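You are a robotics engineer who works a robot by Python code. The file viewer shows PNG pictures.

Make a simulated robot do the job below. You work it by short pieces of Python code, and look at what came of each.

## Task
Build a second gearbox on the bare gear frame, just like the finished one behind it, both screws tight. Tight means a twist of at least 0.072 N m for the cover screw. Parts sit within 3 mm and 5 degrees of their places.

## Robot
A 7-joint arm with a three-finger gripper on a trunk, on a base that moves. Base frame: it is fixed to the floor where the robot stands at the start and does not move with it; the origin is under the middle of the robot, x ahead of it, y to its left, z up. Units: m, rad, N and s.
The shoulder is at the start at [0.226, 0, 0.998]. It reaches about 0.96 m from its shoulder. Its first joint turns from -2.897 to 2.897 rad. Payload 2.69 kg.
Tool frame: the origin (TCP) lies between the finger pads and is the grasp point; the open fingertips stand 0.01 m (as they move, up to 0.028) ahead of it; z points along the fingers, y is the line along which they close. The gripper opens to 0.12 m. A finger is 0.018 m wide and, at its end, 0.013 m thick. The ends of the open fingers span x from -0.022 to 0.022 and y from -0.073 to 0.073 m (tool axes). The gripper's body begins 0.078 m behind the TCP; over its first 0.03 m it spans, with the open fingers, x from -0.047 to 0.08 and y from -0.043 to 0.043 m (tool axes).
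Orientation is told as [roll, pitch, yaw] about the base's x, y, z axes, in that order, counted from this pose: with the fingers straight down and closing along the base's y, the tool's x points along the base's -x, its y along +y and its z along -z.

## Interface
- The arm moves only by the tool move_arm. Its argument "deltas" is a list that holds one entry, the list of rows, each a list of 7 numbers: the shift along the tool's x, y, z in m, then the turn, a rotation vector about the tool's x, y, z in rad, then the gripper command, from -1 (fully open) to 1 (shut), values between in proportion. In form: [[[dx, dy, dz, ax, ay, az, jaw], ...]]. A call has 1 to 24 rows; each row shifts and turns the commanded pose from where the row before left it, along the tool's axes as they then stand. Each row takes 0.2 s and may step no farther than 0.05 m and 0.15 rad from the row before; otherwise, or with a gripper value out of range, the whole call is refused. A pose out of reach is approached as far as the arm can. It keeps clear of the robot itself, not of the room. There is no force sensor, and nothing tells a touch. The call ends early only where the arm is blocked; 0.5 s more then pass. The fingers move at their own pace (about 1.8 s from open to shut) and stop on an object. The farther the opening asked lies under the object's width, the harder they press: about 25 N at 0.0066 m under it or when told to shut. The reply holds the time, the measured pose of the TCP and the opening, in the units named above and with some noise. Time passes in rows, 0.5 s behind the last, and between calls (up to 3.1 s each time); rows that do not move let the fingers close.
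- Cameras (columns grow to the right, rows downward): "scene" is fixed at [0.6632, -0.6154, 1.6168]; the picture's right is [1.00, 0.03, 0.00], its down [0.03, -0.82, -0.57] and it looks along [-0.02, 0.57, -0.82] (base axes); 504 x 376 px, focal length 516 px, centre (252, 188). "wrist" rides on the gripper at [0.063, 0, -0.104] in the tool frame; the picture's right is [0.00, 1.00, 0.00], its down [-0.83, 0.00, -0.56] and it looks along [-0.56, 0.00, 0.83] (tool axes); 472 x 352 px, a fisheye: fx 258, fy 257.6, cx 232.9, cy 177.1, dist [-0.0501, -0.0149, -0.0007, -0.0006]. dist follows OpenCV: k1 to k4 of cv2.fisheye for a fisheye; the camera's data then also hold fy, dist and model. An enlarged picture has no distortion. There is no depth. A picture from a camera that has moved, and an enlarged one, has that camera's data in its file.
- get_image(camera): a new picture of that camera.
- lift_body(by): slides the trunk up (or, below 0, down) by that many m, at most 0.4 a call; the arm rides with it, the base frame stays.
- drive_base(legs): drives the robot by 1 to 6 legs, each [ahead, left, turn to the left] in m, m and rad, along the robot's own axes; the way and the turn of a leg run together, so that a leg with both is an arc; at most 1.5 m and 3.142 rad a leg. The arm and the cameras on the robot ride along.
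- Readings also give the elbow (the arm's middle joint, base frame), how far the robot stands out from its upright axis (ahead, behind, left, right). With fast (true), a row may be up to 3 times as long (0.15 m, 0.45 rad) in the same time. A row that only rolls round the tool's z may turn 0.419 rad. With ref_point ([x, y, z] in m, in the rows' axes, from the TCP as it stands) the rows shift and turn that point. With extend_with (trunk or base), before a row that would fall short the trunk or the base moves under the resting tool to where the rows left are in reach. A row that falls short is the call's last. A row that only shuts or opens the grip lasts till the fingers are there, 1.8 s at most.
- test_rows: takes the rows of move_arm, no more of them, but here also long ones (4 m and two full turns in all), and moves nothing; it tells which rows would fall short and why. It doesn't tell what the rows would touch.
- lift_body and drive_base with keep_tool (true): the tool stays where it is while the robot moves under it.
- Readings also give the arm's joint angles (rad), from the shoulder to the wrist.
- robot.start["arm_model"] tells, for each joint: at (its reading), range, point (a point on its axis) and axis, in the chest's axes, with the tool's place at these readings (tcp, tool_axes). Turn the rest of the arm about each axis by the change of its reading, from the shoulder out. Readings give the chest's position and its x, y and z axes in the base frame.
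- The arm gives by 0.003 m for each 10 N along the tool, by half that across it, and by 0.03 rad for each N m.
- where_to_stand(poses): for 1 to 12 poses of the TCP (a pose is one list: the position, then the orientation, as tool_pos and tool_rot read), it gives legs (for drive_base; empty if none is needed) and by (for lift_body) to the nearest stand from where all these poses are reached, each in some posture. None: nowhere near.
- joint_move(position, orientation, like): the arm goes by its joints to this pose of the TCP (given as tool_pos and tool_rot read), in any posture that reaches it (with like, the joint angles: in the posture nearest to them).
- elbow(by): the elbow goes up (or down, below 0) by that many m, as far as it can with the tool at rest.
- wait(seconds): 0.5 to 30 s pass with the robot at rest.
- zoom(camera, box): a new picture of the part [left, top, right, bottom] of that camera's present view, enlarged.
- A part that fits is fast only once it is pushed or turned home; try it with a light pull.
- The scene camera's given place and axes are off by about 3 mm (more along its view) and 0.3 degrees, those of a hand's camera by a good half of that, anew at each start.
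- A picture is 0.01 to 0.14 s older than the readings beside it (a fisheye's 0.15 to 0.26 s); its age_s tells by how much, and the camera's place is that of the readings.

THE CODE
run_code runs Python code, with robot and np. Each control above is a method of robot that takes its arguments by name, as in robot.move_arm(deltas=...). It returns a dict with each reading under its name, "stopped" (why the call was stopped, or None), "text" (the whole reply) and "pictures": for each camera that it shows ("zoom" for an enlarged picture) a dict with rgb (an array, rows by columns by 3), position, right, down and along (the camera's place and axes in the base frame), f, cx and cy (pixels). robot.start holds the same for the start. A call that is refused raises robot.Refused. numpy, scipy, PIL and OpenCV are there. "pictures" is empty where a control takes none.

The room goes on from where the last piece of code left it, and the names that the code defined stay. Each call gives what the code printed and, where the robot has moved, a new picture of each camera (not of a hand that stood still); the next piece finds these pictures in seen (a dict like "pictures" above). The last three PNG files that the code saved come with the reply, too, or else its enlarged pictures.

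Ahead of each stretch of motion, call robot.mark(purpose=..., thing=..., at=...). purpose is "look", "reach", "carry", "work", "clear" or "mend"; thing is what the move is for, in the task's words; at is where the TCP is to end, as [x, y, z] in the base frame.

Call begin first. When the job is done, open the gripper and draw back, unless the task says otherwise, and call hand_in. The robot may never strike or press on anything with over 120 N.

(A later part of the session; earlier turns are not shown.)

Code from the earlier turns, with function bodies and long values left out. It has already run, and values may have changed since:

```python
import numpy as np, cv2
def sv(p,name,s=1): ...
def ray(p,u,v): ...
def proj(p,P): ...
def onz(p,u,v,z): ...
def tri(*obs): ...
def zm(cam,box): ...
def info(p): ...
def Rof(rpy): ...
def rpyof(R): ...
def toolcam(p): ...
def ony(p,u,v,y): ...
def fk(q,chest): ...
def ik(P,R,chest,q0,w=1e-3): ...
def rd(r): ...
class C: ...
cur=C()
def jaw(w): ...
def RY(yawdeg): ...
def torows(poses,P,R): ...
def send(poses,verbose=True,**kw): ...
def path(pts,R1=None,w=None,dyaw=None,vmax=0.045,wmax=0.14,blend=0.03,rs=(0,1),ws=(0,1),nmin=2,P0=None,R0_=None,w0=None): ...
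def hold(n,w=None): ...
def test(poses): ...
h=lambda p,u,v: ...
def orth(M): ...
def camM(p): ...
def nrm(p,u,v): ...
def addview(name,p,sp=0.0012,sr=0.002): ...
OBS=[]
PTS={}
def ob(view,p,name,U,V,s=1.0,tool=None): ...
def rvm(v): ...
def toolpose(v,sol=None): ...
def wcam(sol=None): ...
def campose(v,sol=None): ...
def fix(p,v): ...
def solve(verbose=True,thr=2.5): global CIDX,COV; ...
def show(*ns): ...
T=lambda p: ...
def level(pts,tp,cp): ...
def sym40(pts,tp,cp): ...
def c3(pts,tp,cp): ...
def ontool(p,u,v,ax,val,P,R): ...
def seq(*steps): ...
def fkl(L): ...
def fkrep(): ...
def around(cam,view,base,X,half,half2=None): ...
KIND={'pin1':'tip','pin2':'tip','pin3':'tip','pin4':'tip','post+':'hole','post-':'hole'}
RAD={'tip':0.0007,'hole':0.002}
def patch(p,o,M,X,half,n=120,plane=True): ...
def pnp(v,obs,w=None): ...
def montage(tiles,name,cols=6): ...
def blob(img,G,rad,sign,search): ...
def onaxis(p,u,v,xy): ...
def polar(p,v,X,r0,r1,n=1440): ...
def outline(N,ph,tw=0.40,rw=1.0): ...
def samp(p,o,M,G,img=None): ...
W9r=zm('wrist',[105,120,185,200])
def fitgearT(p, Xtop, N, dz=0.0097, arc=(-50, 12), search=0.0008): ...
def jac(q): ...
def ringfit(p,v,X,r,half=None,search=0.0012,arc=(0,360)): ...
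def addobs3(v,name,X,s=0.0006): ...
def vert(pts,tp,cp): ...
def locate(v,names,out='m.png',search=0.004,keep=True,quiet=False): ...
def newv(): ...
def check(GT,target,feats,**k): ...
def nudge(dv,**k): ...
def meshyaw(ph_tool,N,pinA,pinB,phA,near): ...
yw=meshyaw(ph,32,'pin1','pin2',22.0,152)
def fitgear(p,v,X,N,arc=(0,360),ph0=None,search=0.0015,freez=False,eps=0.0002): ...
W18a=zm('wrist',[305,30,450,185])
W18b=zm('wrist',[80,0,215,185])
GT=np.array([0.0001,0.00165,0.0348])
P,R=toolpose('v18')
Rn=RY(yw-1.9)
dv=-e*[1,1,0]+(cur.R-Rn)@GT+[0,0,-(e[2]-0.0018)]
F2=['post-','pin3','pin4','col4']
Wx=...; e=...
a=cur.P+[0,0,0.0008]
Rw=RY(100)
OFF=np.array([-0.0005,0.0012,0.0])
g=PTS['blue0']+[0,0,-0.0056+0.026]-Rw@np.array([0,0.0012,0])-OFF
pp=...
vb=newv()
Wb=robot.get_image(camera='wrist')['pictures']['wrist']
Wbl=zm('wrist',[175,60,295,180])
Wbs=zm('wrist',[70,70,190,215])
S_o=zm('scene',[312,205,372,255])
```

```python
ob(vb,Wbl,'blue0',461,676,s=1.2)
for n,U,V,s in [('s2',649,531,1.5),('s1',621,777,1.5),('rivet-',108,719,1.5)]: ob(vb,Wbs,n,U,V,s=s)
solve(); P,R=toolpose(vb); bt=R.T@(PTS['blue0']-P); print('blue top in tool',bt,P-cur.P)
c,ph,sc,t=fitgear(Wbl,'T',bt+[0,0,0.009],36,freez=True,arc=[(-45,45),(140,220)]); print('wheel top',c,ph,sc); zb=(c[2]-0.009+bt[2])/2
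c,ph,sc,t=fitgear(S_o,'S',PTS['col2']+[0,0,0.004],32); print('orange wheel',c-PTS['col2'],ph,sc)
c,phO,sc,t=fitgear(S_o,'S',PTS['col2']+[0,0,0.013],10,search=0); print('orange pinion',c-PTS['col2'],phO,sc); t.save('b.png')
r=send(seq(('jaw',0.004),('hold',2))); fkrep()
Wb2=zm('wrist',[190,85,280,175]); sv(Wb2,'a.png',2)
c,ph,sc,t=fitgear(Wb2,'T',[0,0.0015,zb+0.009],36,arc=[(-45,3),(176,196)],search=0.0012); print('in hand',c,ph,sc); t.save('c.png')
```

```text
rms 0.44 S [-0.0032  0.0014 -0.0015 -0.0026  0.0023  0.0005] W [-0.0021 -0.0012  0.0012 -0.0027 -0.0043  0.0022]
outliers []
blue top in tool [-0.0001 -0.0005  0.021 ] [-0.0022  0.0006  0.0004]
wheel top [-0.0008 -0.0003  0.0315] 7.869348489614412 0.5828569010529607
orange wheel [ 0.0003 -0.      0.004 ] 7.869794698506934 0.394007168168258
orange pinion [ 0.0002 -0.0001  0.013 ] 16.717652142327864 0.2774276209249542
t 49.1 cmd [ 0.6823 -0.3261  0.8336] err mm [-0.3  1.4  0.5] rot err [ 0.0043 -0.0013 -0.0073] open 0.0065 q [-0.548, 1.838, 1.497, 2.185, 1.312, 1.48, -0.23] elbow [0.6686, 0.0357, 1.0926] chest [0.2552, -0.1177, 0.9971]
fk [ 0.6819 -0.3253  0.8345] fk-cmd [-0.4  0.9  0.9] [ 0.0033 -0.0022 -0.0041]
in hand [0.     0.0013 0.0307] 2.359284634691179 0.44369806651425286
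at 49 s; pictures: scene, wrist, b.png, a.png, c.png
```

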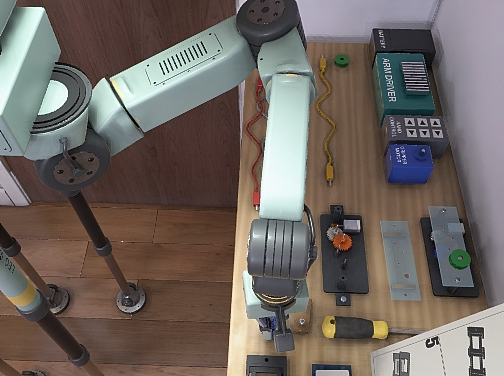

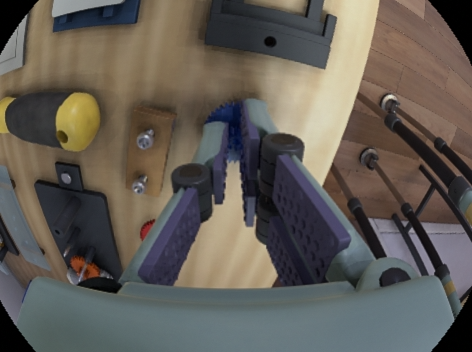

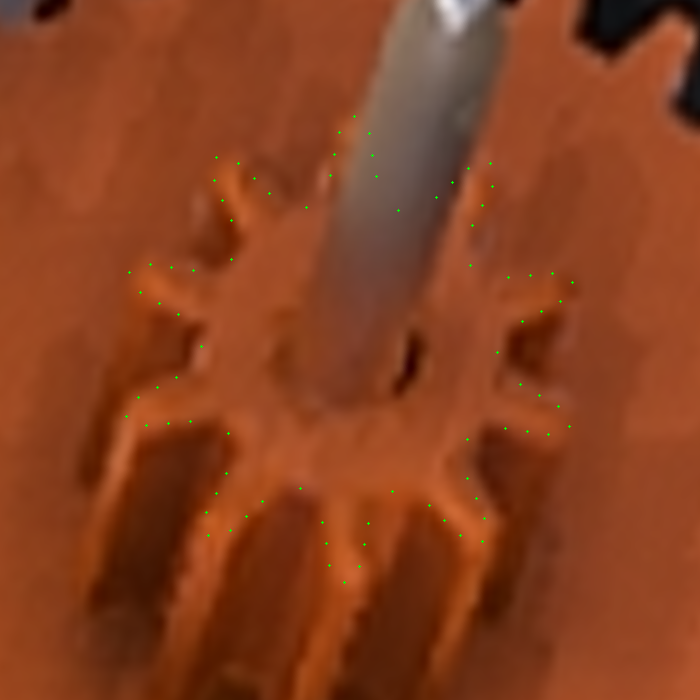

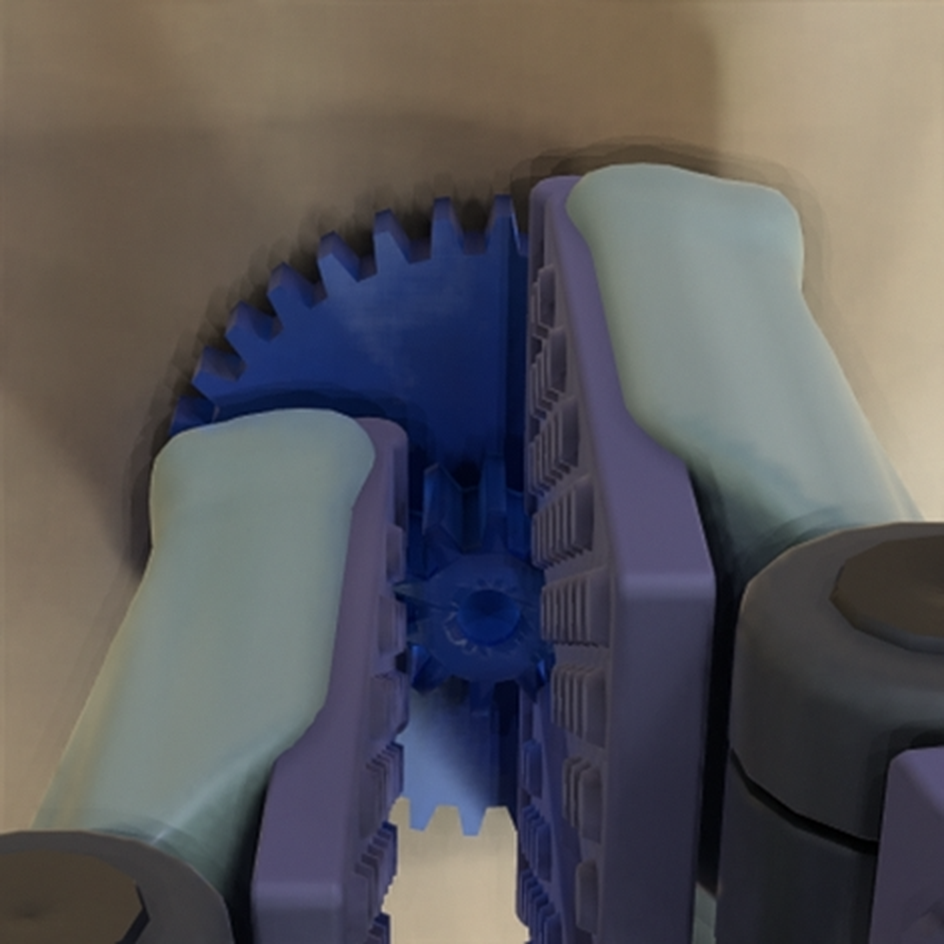

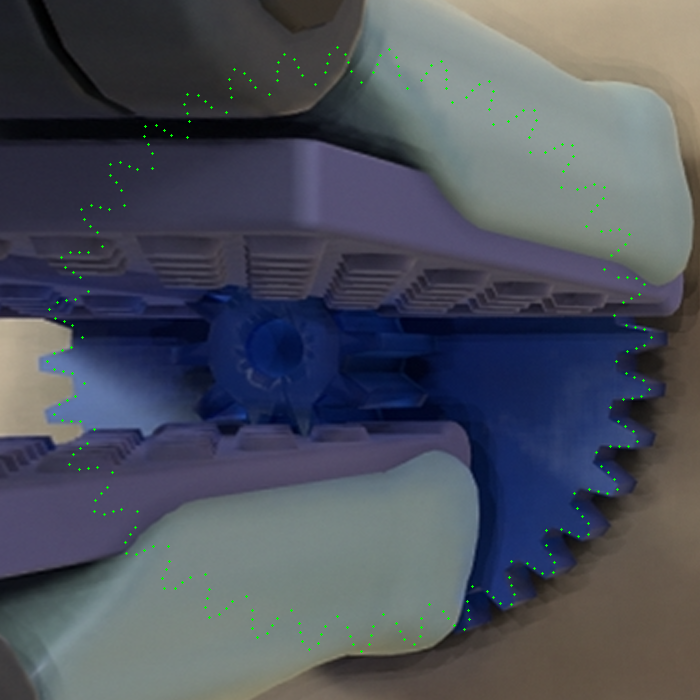

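```python
print(onz(*h(fix(Wb2,'T'),488,614),zb))
yw=meshyaw(ph,36,'pin2','pin3',phO,95); print('yaw',yw)
GT=np.array([-0.0001,0.0013,zb+0.013]); Rw=RY(yw); OFF=np.array([-0.0008,0.0016,0.0002])
hov=PTS['pin3']+[0,0,0.004]-Rw@GT-OFF
robot.mark(purpose='carry',thing='blue gear',at=list(hov+OFF-[0,0,0.028]))
pp=seq(dict(pts=[cur.P+[0,0,0.065],hov+[0,0,0.03],hov+[0,0,0.008]],R1=Rw,rs=(0.2,0.85),blend=0.03,vmax=0.035),dict(pts=[hov],nmin=3),('hold',2))
r=send(pp); fkrep()
KIND['rivet-']='rivet'; RAD['rivet']=0.0045
e=check(GT,PTS['pin3'],['post-','pin4','col4','rivet-','post+','pin1','pin2'])
Wx=zm('wrist',[190,85,280,175]); sv(Wx,'a.png',2)
```

```text
[-0.0001  0.0012  0.0217]
yaw 95.75252489519613
t 52.0 cmd [ 0.793  -0.1987  0.8838] err mm [-2.1  1.   0.8] rot err [0.004  0.0004 0.0008] open 0.0065 q [-0.822, 1.799, 1.395, 1.955, 1.293, 1.648, 0.309] elbow [0.6187, 0.1143, 1.0858] chest [0.2552, -0.1177, 0.9971]
fk [ 0.7915 -0.1978  0.8851] fk-cmd [-1.4  0.9  1.3] [0.0037 0.0016 0.0024]
v23 {'post-': 0.9, 'pin4': 0.9, 'col4': 1.6, 'rivet-': 1.5, 'post+': 2.2, 'pin1': 1.0, 'pin2': 11.3} [ 0.7906 -0.1981  0.8846] [-0.0011 -0.0028  1.6767] minus cmd mm [-2.31  0.58  0.8 ]
  OFFSET mm [-1.48 -0.93  4.6 ]
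at 52 s; pictures: scene, wrist, m.png, a.png
```

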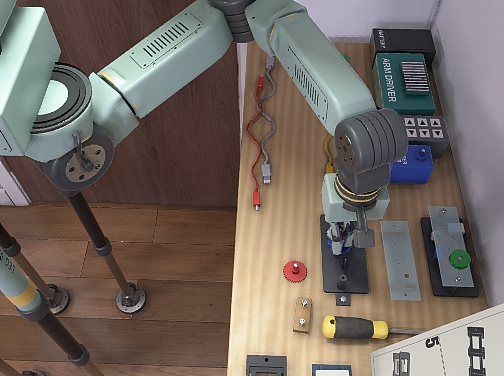

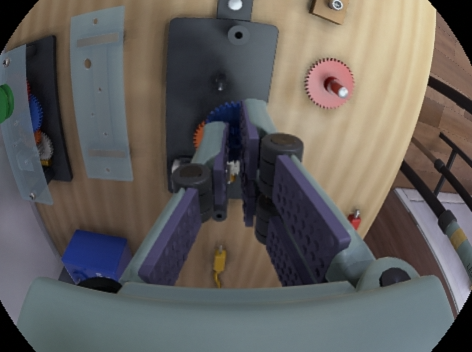

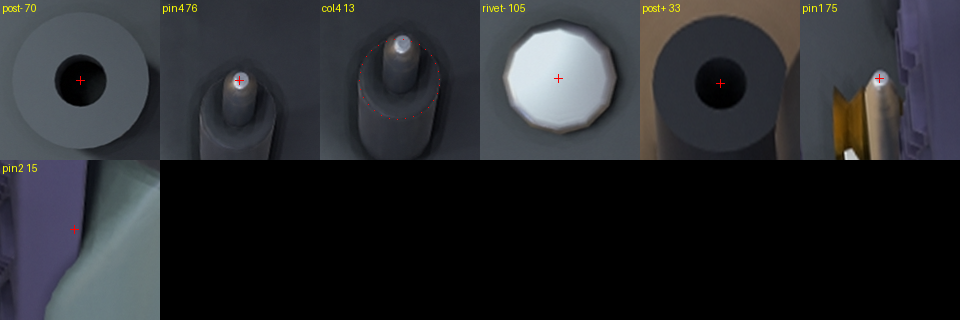

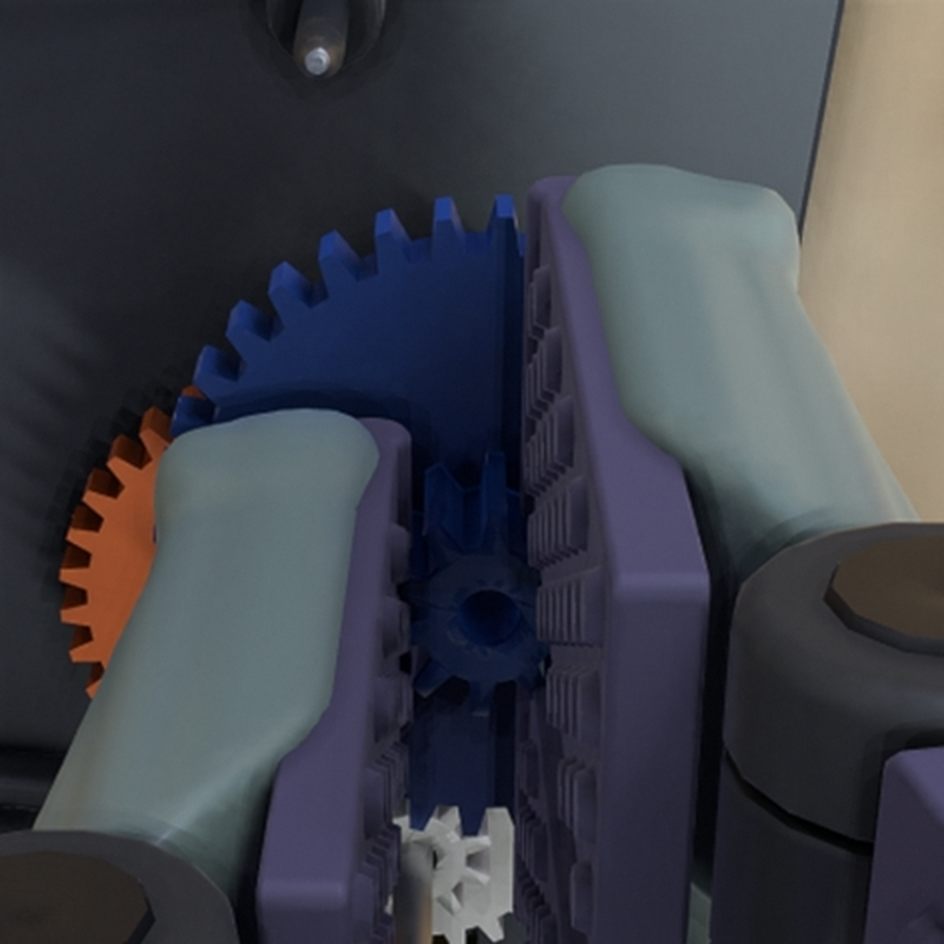

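```python
W23c1=zm('wrist',[62,0,150,100]); W23c2=zm('wrist',[62,95,150,190])
F3=['post-','pin4','col4','post+','pin1']
OBS[:]=[o for o in OBS if not(o['view']=='v23' and o['name']=='rivet-')]
solve(); e=check(GT,PTS['pin3'],F3,out=None)
nudge([-e[0],-e[1],-(e[2]-0.002)],nmin=3); fkrep()
e=check(GT,PTS['pin3'],F3)
if np.hypot(*e[:2])<0.0007:
    nudge([-e[0]*.6,-e[1]*.6,-e[2]-0.005],vmax=0.003); fkrep()
    e=check(GT,PTS['pin3'],F3)
    if e[2]<-0.0035:
        nudge([0,0,PTS['col3'][2]-PTS['pin3'][2]-e[2]-0.0022],vmax=0.008); fkrep()
        e=check(GT,PTS['col3'],F3)
Wx=zm('wrist',[170,70,300,200]); sv(Wx,'a.png',2)
```

```text
rms 0.44 S [-0.0032  0.0015 -0.0014 -0.0027  0.0022  0.0006] W [-0.0021 -0.0012  0.0013 -0.0028 -0.0044  0.0021]
outliers []
v24 {'post-': 0.1, 'pin4': 0.4, 'col4': 0.8, 'post+': 0.4, 'pin1': 0.6} [ 0.7907 -0.1981  0.8847] [-0.0006 -0.0036  1.6766] minus cmd mm [-2.29  0.58  0.84]
  OFFSET mm [-1.52 -0.9   4.66]
t 53.1 cmd [ 0.7945 -0.1978  0.8812] err mm [-0.7  2.  -0.5] rot err [0.004  0.0004 0.0008] open 0.0065 q [-0.822, 1.794, 1.401, 1.95, 1.3, 1.644, 0.318] elbow [0.619, 0.1176, 1.0839] chest [0.2552, -0.1178, 0.9971]
fk [ 0.7942 -0.1969  0.8822] fk-cmd [-0.3  0.9  1.1] [0.0018 0.0011 0.    ]
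v25 {'post-': 0.2, 'pin4': 0.6, 'col4': 0.2, 'post+': 0.2, 'pin1': 0.6} [ 0.7935 -0.1967  0.8812] [ 0.0018 -0.0058  1.6766] minus cmd mm [-0.95  1.08  0.06]
  OFFSET mm [1.24 0.56 1.23]
at 53 s; pictures: scene, wrist, m.png, a.png
```

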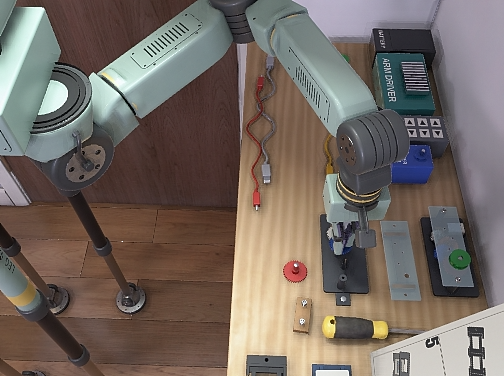

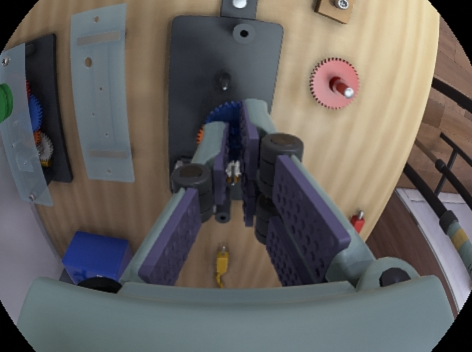

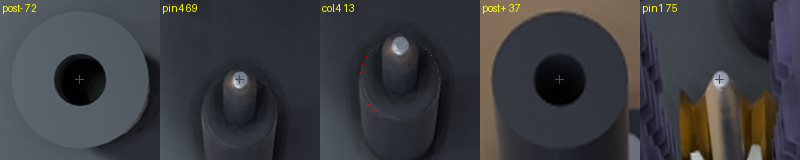

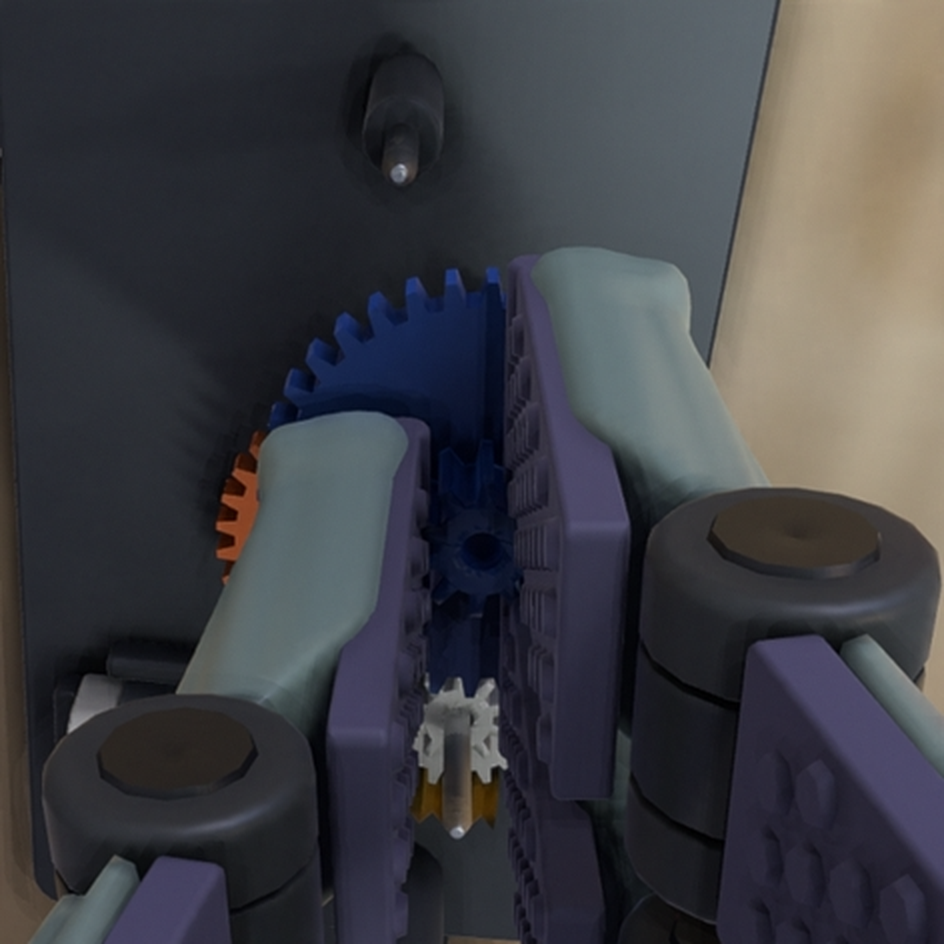

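```python
nudge([-0.0011,-0.0005,0],nmin=2); fkrep()
e=check(GT,PTS['pin3'],F3)
if np.hypot(*e[:2])<0.0007:
    nudge([-e[0]*.6,-e[1]*.6,-e[2]-0.005],vmax=0.003); fkrep()
    e=check(GT,PTS['pin3'],F3)
    if e[2]<-0.0035:
        nudge([0,0,PTS['col3'][2]-PTS['pin3'][2]-e[2]-0.0022],vmax=0.008); fkrep()
        e=check(GT,PTS['col3'],F3)
Wx=zm('wrist',[170,70,300,200]); sv(Wx,'a.png',2)
```

```text
t 54.0 cmd [ 0.7934 -0.1983  0.8812] err mm [ 0.5  1.8 -0.5] rot err [0.004  0.0004 0.0008] open 0.0065 q [-0.824, 1.794, 1.401, 1.953, 1.3, 1.644, 0.314] elbow [0.6178, 0.1167, 1.0804] chest [0.2552, -0.1177, 0.9971]
fk [ 0.7934 -0.1963  0.8819] fk-cmd [0.1 2.  0.8] [0.0026 0.0012 0.0031]
v26 {'post-': 0.1, 'pin4': 0.4, 'col4': 0.1, 'post+': 0.4, 'pin1': 0.6} [ 0.7925 -0.1967  0.8814] [ 0.0009 -0.0038  1.6765] minus cmd mm [-0.92  1.57  0.22]
  OFFSET mm [0.22 0.49 1.38]
t 55.3 cmd [ 0.7932 -0.1986  0.8748] err mm [-0.5  1.4  0.2] rot err [0.004  0.0004 0.0008] open 0.0065 q [-0.826, 1.787, 1.412, 1.962, 1.311, 1.634, 0.311] elbow [0.6158, 0.1184, 1.08] chest [0.2552, -0.1178, 0.997]
fk [ 0.7928 -0.1964  0.8753] fk-cmd [-0.5  2.2  0.5] [0.0023 0.0002 0.0026]
v27 {'post-': 0.4, 'pin4': 0.4, 'col4': 0.2, 'post+': 0.5, 'pin1': 0.6} [ 0.7919 -0.1968  0.8749] [-0.0004 -0.0037  1.6767] minus cmd mm [-1.36  1.84  0.11]
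  OFFSET mm [-0.31  0.46 -5.11]
t 56.6 cmd [ 0.7932 -0.1986  0.8535] err mm [-0.2  2.4  1.8] rot err [0.002  0.0002 0.0008] open 0.0065 q [-0.826, 1.763, 1.449, 1.977, 1.346, 1.607, 0.307] elbow [0.6213, 0.1199, 1.0713] chest [0.2551, -0.1178, 0.9971]
fk [ 0.793  -0.1965  0.8549] fk-cmd [-0.3  2.1  1.3] [0.0019 0.001  0.0012]
v28 {'post-': 0.4, 'pin4': 0.4, 'col4': 0.9, 'post+': 0.6, 'pin1': 0.5} [ 0.792  -0.1965  0.8546] [-0.0005 -0.0029  1.6767] minus cmd mm [-1.24  2.05  1.06]
  OFFSET mm [-0.22  0.68 -1.25]
at 57 s; pictures: scene, wrist, m.png, a.png
```

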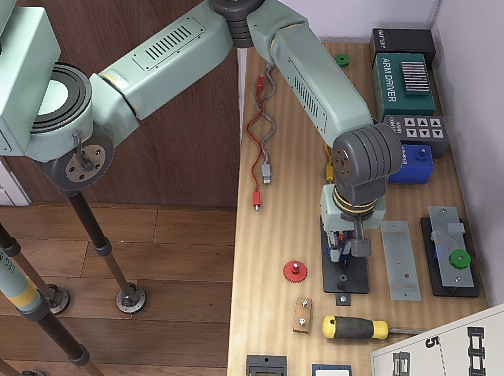

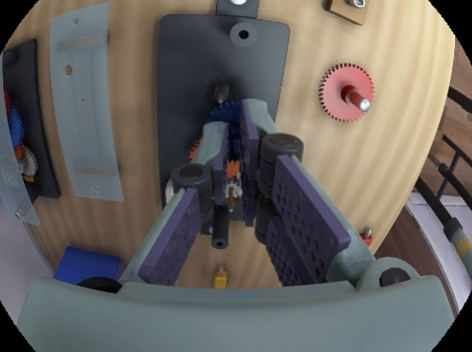

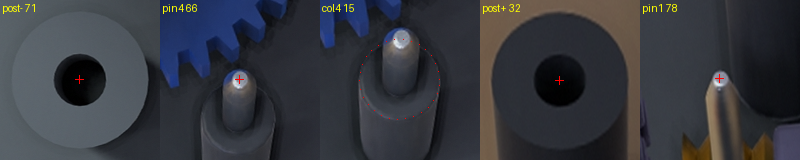

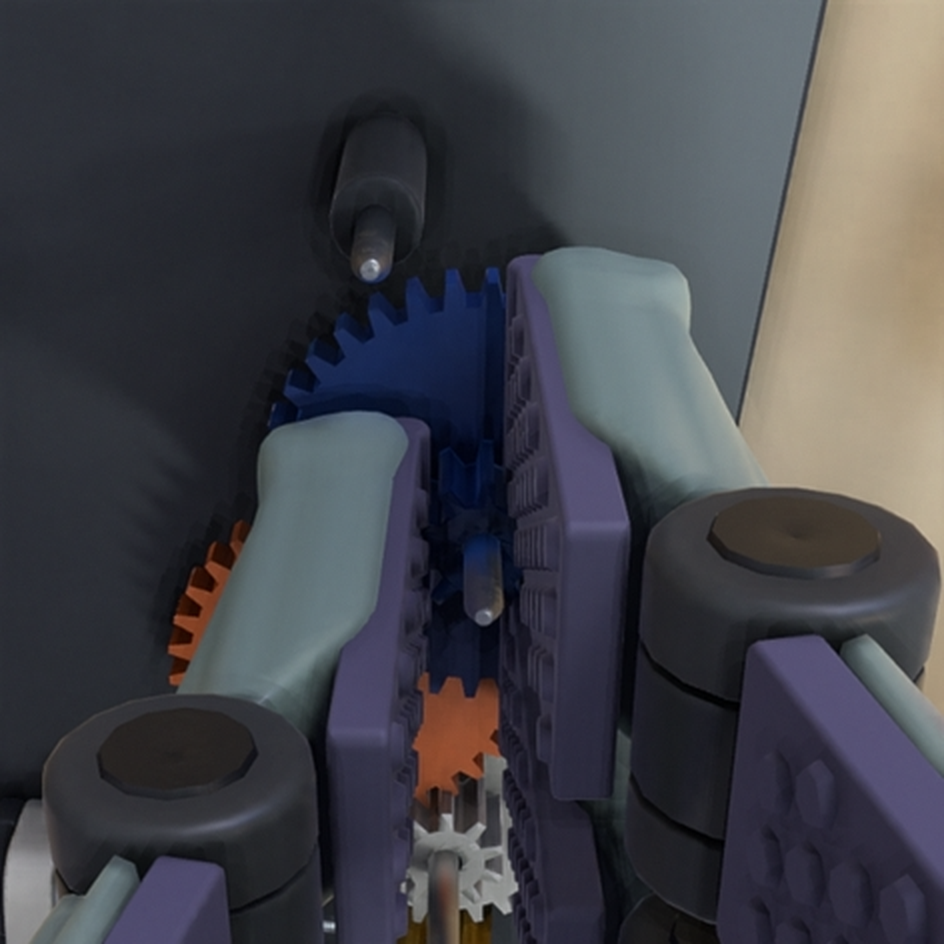

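```python
q=fix(W9r,'v9'); zh=onaxis(*h(q,410,597),PTS['red0'][:2]); print('hub top',zh)
print('hub dia',np.linalg.norm(onz(*h(q,294,585),zh[0])-onz(*h(q,527,612),zh[0])),'shaft dia',np.linalg.norm(onz(*h(q,240,735),0.8275)-onz(*h(q,393,765),0.8275)))
robot.mark(purpose='clear',thing='blue gear',at=[0.792,-0.197,0.89])
a=cur.P+[0,0,0.0008]
send([(a,cur.R,0.012),(a,cur.R,0.012)],verbose=False)
Rw=RY(150); OFF=np.array([-0.0015,0.0012,0.0003])
g=np.r_[PTS['red0'][:2],0.8004+0.004+0.0028+0.0265]-Rw@np.array([0,0.0008,0])-OFF
robot.mark(purpose='reach',thing='red gear',at=list(g+OFF))
pp=seq(dict(pts=[a+[0,0,0.05],g+[0,0,0.07],g+[0,0,0.012]],R1=Rw,w=0.026,rs=(0.2,0.75),ws=(0.2,0.6),blend=0.025,vmax=0.03),dict(pts=[g],nmin=3),('hold',2))
r=send(pp); fkrep()
vr=newv(); P,R=locate(vr,['post-','pin4','col4'])
Wr=zm('wrist',[175,70,295,190]); sv(Wr,'a.png',2)
S_b=zm('scene',[312,215,372,275]); sv(S_b,'c.png',2)
```

```text
hub top (np.float64(0.8127456501849009), np.float64(3.991000169178428e-05))
hub dia 0.013290815064796471 shaft dia 0.00794900255727808
t 61.3 cmd [ 0.7214 -0.2277  0.8334] err mm [ 0.5  2.4 -0.1] rot err [ 0.0035 -0.002  -0.001 ] open 0.0263 q [-0.836, 1.829, 1.494, 2.204, 1.319, 1.478, -0.836] elbow [0.6151, 0.1188, 1.0919] chest [0.2543, -0.118, 0.9981]
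fk [ 0.7206 -0.2269  0.8332] fk-cmd [-0.8  0.8 -0.2] [-0.001  -0.0019 -0.0025]
post- out of view
v29 {'pin4': 0.2, 'col4': 0.4} [ 0.7204 -0.2264  0.8331] [-0.0004  0.0005  2.62  ] minus cmd mm [-0.97  1.32 -0.26]
at 61 s; pictures: scene, wrist, m.png, a.png, c.png
```

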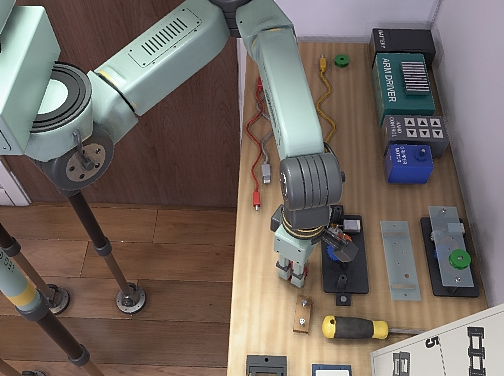

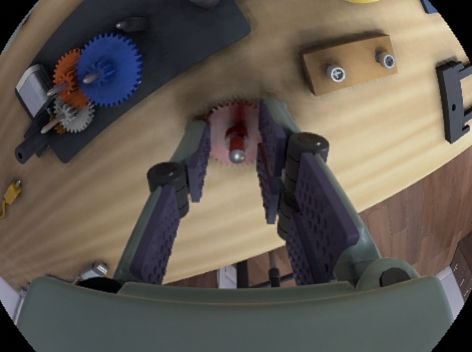

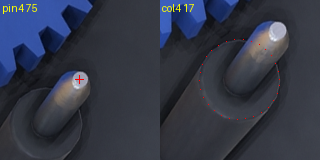

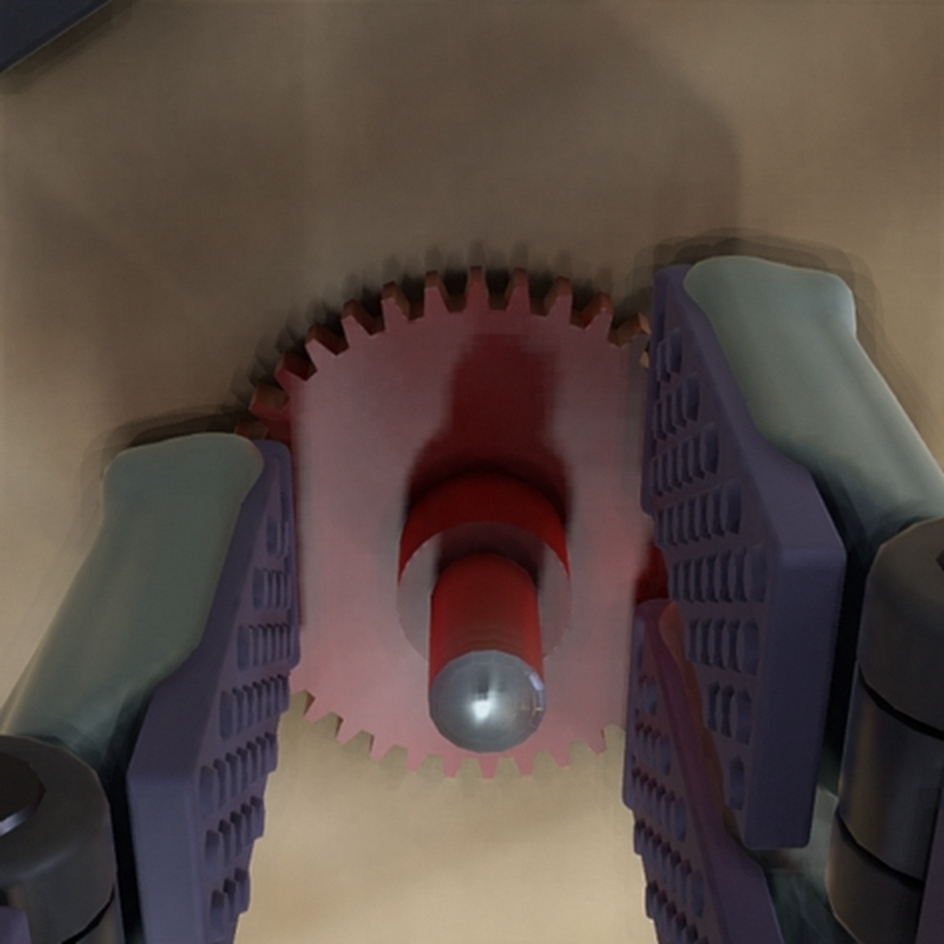

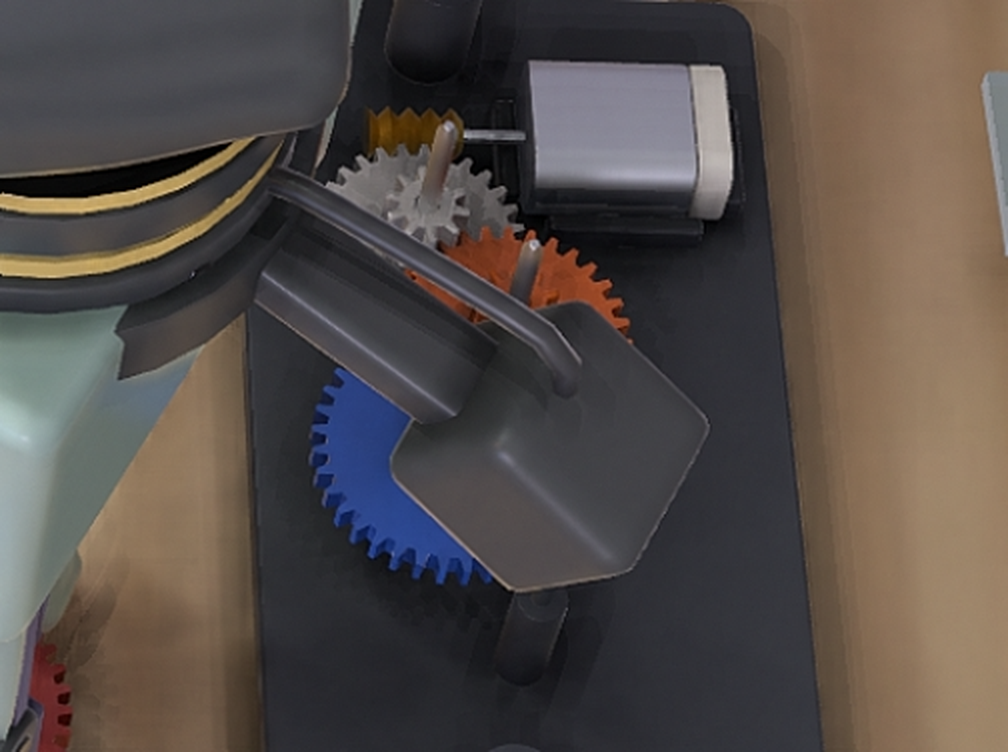

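```python
Wst=zm('wrist',[25,25,150,145]); sv(Wst,'b.png',2)
ob(vr,Wr,'red0',487,701,s=1.5)
P,R=locate(vr,['pin4','col4','pin3','pin2','pin1','post+'])
solve(); P,R=toolpose(vr); rt=R.T@(PTS['red0']-P); print('red top in tool',rt,P,'table in tool',P[2]-0.8004)
zw=P[2]-0.8044
c,ph,sc,t=fitgear(Wr,'T',[rt[0],rt[1],zw],40,arc=[(-45,30),(150,215)]); print('wheel top',c,ph,sc)
c,phB,sc,t=fitgear(Wst,vr,PTS['col3']+[0,0,0.0127],10,search=0); print('blue pinion',c-PTS['col3'],phB,sc)
for n,N in [('col1',28),('col2',32),('col3',36)]:
    c,ph,sc,t=fitgear(Wst,vr,PTS[n]+[0,0,0.004],N,search=0.0008); print(n,c-PTS[n],ph,sc)
r=send(seq(('jaw',0.0075),('hold',2))); fkrep()
Wr2=zm('wrist',[185,80,285,180]); sv(Wr2,'a.png',2)
c,ph,sc,t=fitgear(Wr2,'T',[0,0.001,zw],40,arc=[(-45,6),(176,196)],search=0.0012); print('in hand',c,ph,sc); t.save('c.png')
```

```text
v29 {'pin4': 0.2, 'col4': 0.6, 'pin3': 0.4, 'pin2': 0.3, 'pin1': 0.5, 'post+': 1.0} [ 0.7203 -0.2265  0.8334] [-0.0027 -0.0004  2.6198] minus cmd mm [-1.07  1.21  0.02]
rms 0.43 S [-0.0033  0.0014 -0.0012 -0.0028  0.002   0.0008] W [-0.0021 -0.0011  0.0012 -0.0023 -0.0041  0.002 ]
outliers []
red top in tool [-0.0003  0.0011  0.0056] [ 0.7204 -0.2265  0.8335] table in tool 0.03310580346472125
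wheel top [-0.0002  0.0013  0.0291] 7.310983070753379 0.5157879157556512
blue pinion [-0.0003  0.0001  0.0127] 13.718889603793974 0.19400056274563748
col1 [-0.0002 -0.0005  0.004 ] 6.886073889648353 0.2894450208842256
col2 [-0.     -0.0002  0.004 ] 7.891481532715733 0.2566732064152826
col3 [-0.0002  0.0003  0.004 ] 3.4166265593413687 0.4313341534711379
t 62.5 cmd [ 0.7214 -0.2277  0.8334] err mm [ 0.5  2.5 -0.1] rot err [ 0.0035 -0.002  -0.001 ] open 0.0111 q [-0.836, 1.829, 1.494, 2.204, 1.319, 1.478, -0.836] elbow [0.6119, 0.1179, 1.0939] chest [0.2543, -0.118, 0.9981]
fk [ 0.7206 -0.2269  0.8332] fk-cmd [-0.8  0.8 -0.2] [-0.001  -0.0019 -0.0025]
in hand [0.     0.0009 0.0291] 2.789922210886037 0.4539714552193691
at 63 s; pictures: scene, wrist, m.png, a.png, c.png
```

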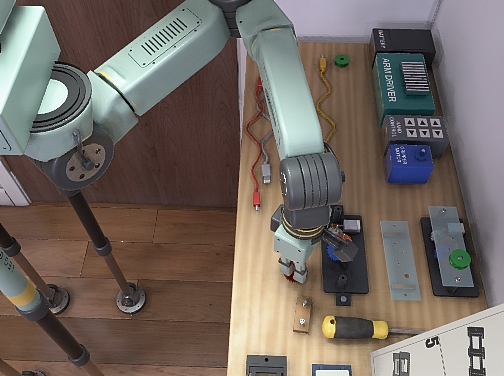

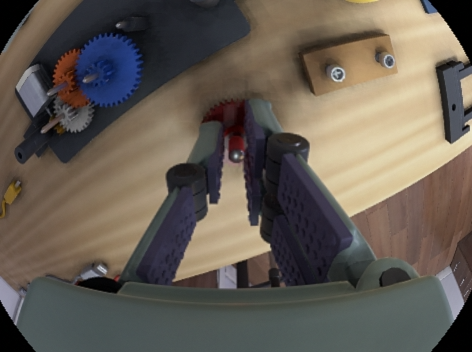

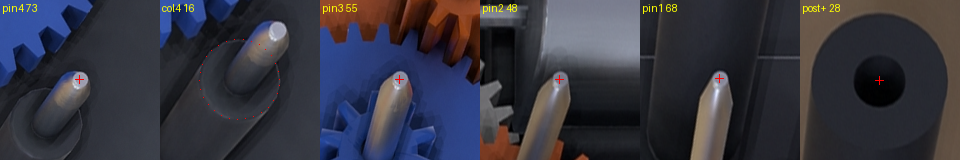

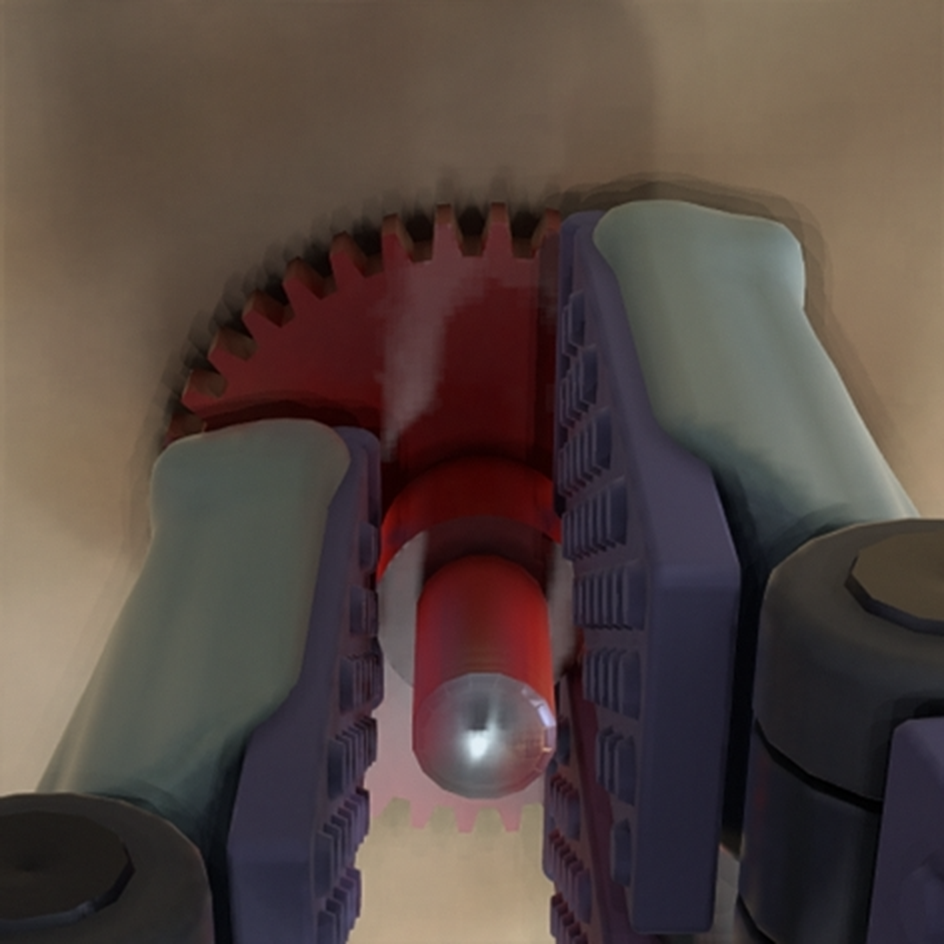

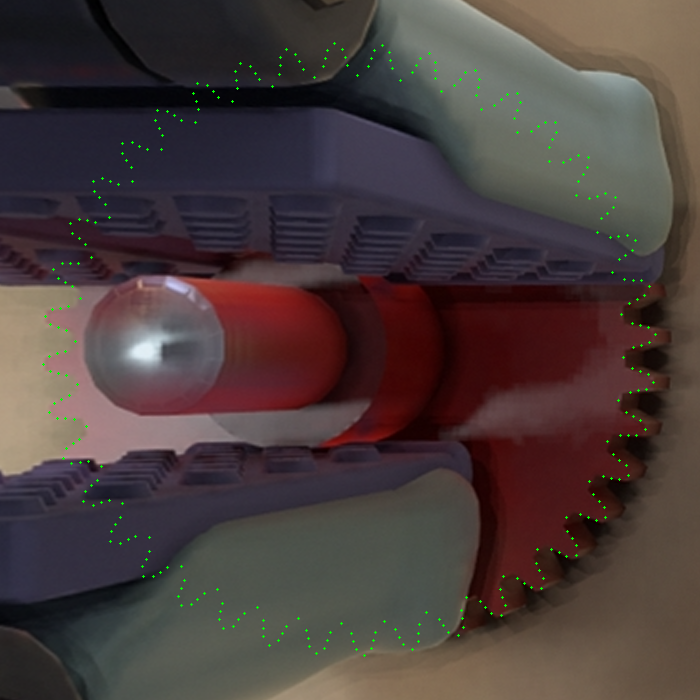

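```python
yw=meshyaw(ph,40,'pin3','pin4',phB,152); print('yaw',yw)
GT=np.array([0.0,0.0009,0.0331]); Rw=RY(yw); OFF=np.array([-0.0016,0.0012,0.0004])
hov=PTS['pin4']+[0,0,0.011]-Rw@GT-OFF
robot.mark(purpose='carry',thing='red gear',at=list(hov+OFF-[0,0,0.023]))
pp=seq(dict(pts=[cur.P+[0,0,0.07],hov+[0,0,0.022],hov+[0,0,0.008]],R1=Rw,rs=(0.2,0.85),blend=0.025,vmax=0.03),dict(pts=[hov],nmin=3),('hold',2))
r=send(pp); fkrep()
e=check(GT,PTS['pin4'],['post-','post+','pin1','pin2','rivet-'])
Wx=zm('wrist',[150,60,320,220]); sv(Wx,'a.png',2)
```

```text
yaw 147.6437243202427
t 65.0 cmd [ 0.8036 -0.2202  0.8815] err mm [-0.6  1.8  0.6] rot err [-0.0047 -0.0018  0.0021] open 0.0111 q [-0.768, 1.845, 1.452, 1.911, 1.274, 1.583, -0.595] elbow [0.6277, 0.0991, 1.1001] chest [0.2551, -0.118, 0.9979]
fk [ 0.803  -0.2186  0.8806] fk-cmd [-0.6  1.6 -0.9] [-0.0042 -0.0028  0.0022]
v30 {'post-': 1.6, 'post+': 2.4, 'pin1': 6.1, 'rivet-': 1.4} [ 0.802  -0.2189  0.8804] [-0.0016  0.0044  2.5842] minus cmd mm [-1.58  1.28 -1.05]
  OFFSET mm [0.17 0.05 9.54]
at 65 s; pictures: scene, wrist, m.png, a.png
```

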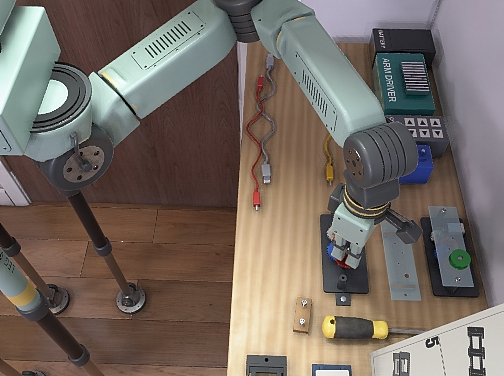

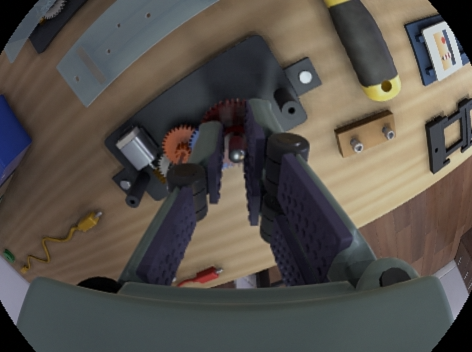

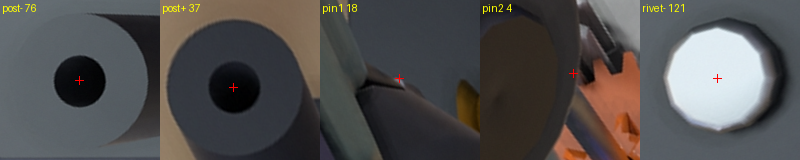

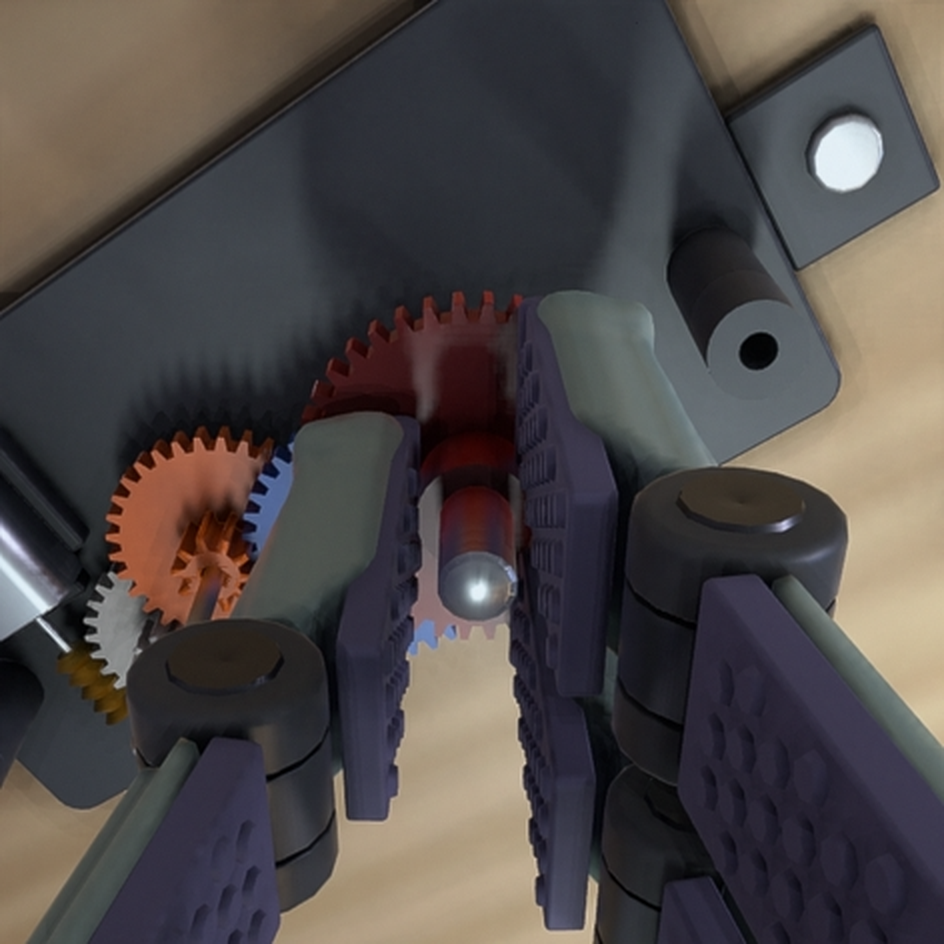

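```python
OBS[:]=[o for o in OBS if o['view']!='v30']
F4=['post-','post+']
e=check(GT,PTS['pin4'],F4,out=None)
nudge([-e[0]*0.7,-e[1]*0.7,-(e[2]-0.0018)],vmax=0.004); fkrep()
e=check(GT,PTS['pin4'],F4)
if np.hypot(*e[:2])<0.0007:
    nudge([-e[0]*.6,-e[1]*.6,-e[2]-0.005],vmax=0.003); fkrep()
    e=check(GT,PTS['pin4'],F4)
    if e[2]<-0.0035:
        nudge([0,0,PTS['col4'][2]-PTS['pin4'][2]-e[2]-0.0022],vmax=0.005); fkrep()
        e=check(GT,PTS['col4'],F4)
Wx=zm('wrist',[150,60,320,220]); sv(Wx,'a.png',2)
```

```text
v31 {'post-': 0.2, 'post+': 0.3} [ 0.8021 -0.2188  0.8806] [-0.0004  0.0028  2.5828] minus cmd mm [-1.47  1.37 -0.9 ]
  OFFSET mm [0.22 0.13 9.7 ]
t 65.9 cmd [ 0.8035 -0.2203  0.8736] err mm [0.  2.3 0.3] rot err [-0.0047 -0.0018  0.0021] open 0.0111 q [-0.768, 1.838, 1.463, 1.918, 1.285, 1.574, -0.599] elbow [0.6264, 0.0976, 1.0966] chest [0.2551, -0.1181, 0.9979]
fk [ 0.8027 -0.2187  0.874 ] fk-cmd [-0.8  1.6  0.4] [-0.0035 -0.0033  0.0025]
v32 {'post-': 0.1, 'post+': 0.1} [ 0.802  -0.2188  0.874 ] [0.002  0.0054 2.5845] minus cmd mm [-1.44  1.54  0.45]
  OFFSET mm [0.13 0.09 3.15]
t 67.2 cmd [ 0.8034 -0.2203  0.8654] err mm [-0.6  3.1 -0.2] rot err [-0.0044 -0.0032  0.0011] open 0.0111 q [-0.768, 1.829, 1.478, 1.925, 1.3, 1.562, -0.602] elbow [0.6265, 0.0987, 1.0907] chest [0.2551, -0.1181, 0.9979]
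fk [ 0.803  -0.2184  0.8655] fk-cmd [-0.4  2.   0.1] [-0.0027 -0.0045  0.0027]
v33 {'post-': 0.1, 'post+': 0.1} [ 0.8021 -0.2187  0.8656] [0.0006 0.0037 2.583 ] minus cmd mm [-1.24  1.64  0.14]
  OFFSET mm [ 0.22  0.21 -5.31]
t 68.1 cmd [ 0.8034 -0.2203  0.857 ] err mm [0.4 1.9 2.6] rot err [-0.0033 -0.0015 -0.0009] open 0.0107 q [-0.766, 1.82, 1.489, 1.925, 1.307, 1.555, -0.599] elbow [0.6286, 0.1002, 1.089] chest [0.2546, -0.1181, 0.9981]
fk [ 0.803  -0.2188  0.8597] fk-cmd [-0.4  1.6  2.7] [-0.0049 -0.0006  0.0003]
v34 {'post-': 0.0, 'post+': 0.0} [ 0.8022 -0.2187  0.8594] [0.0025 0.0028 2.5806] minus cmd mm [-1.19  1.68  2.43]
  OFFSET mm [0.21 0.24 0.09]
at 68 s; pictures: scene, wrist, m.png, a.png
```

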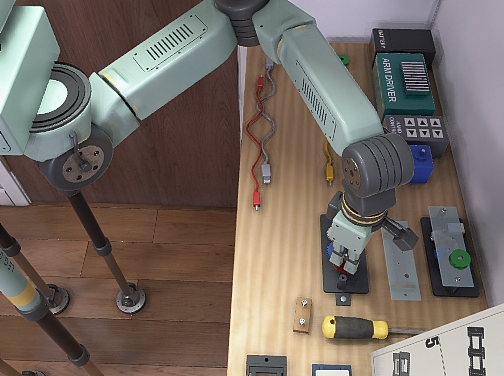

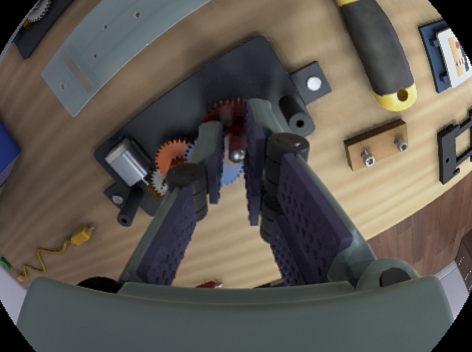

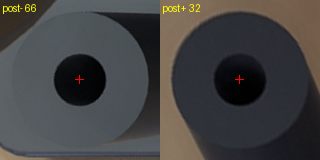

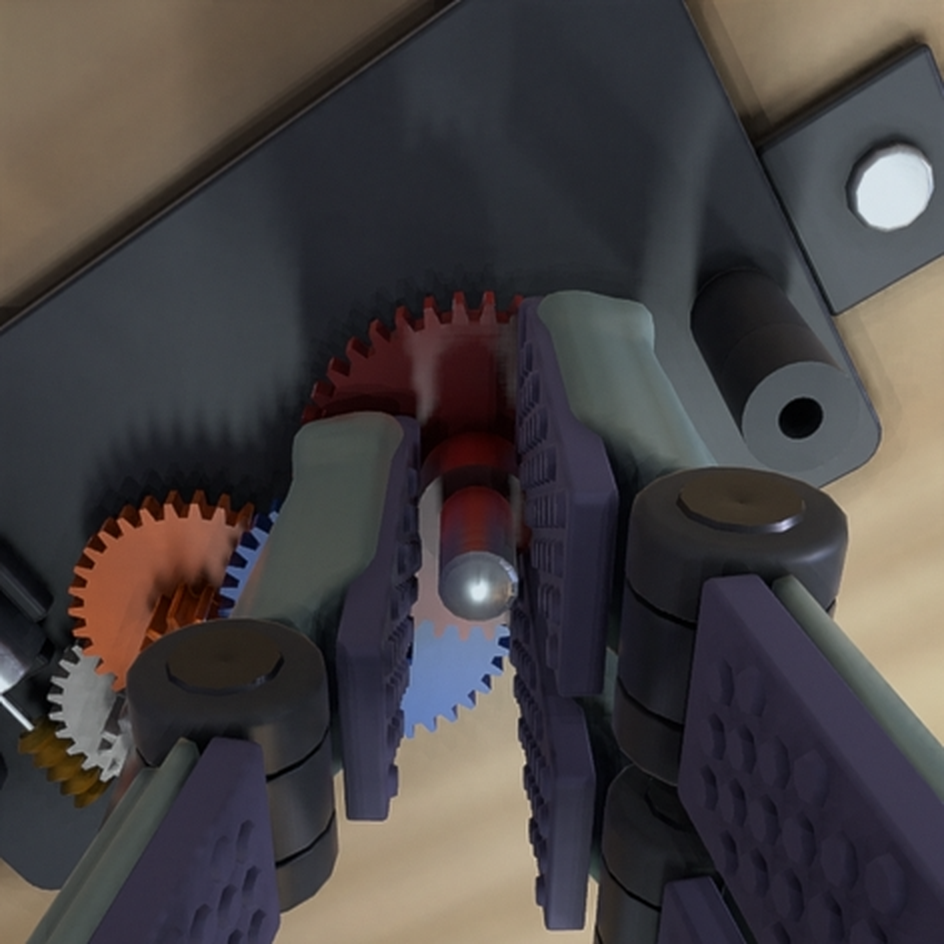

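```python
sv(W23c1,'a.png',2); sv(W23c2,'b.png',2)
S_cov=zm('scene',[365,215,440,305]); sv(S_cov,'c.png',2)
```

```text
at 68 s; pictures: a.png, b.png, c.png
```

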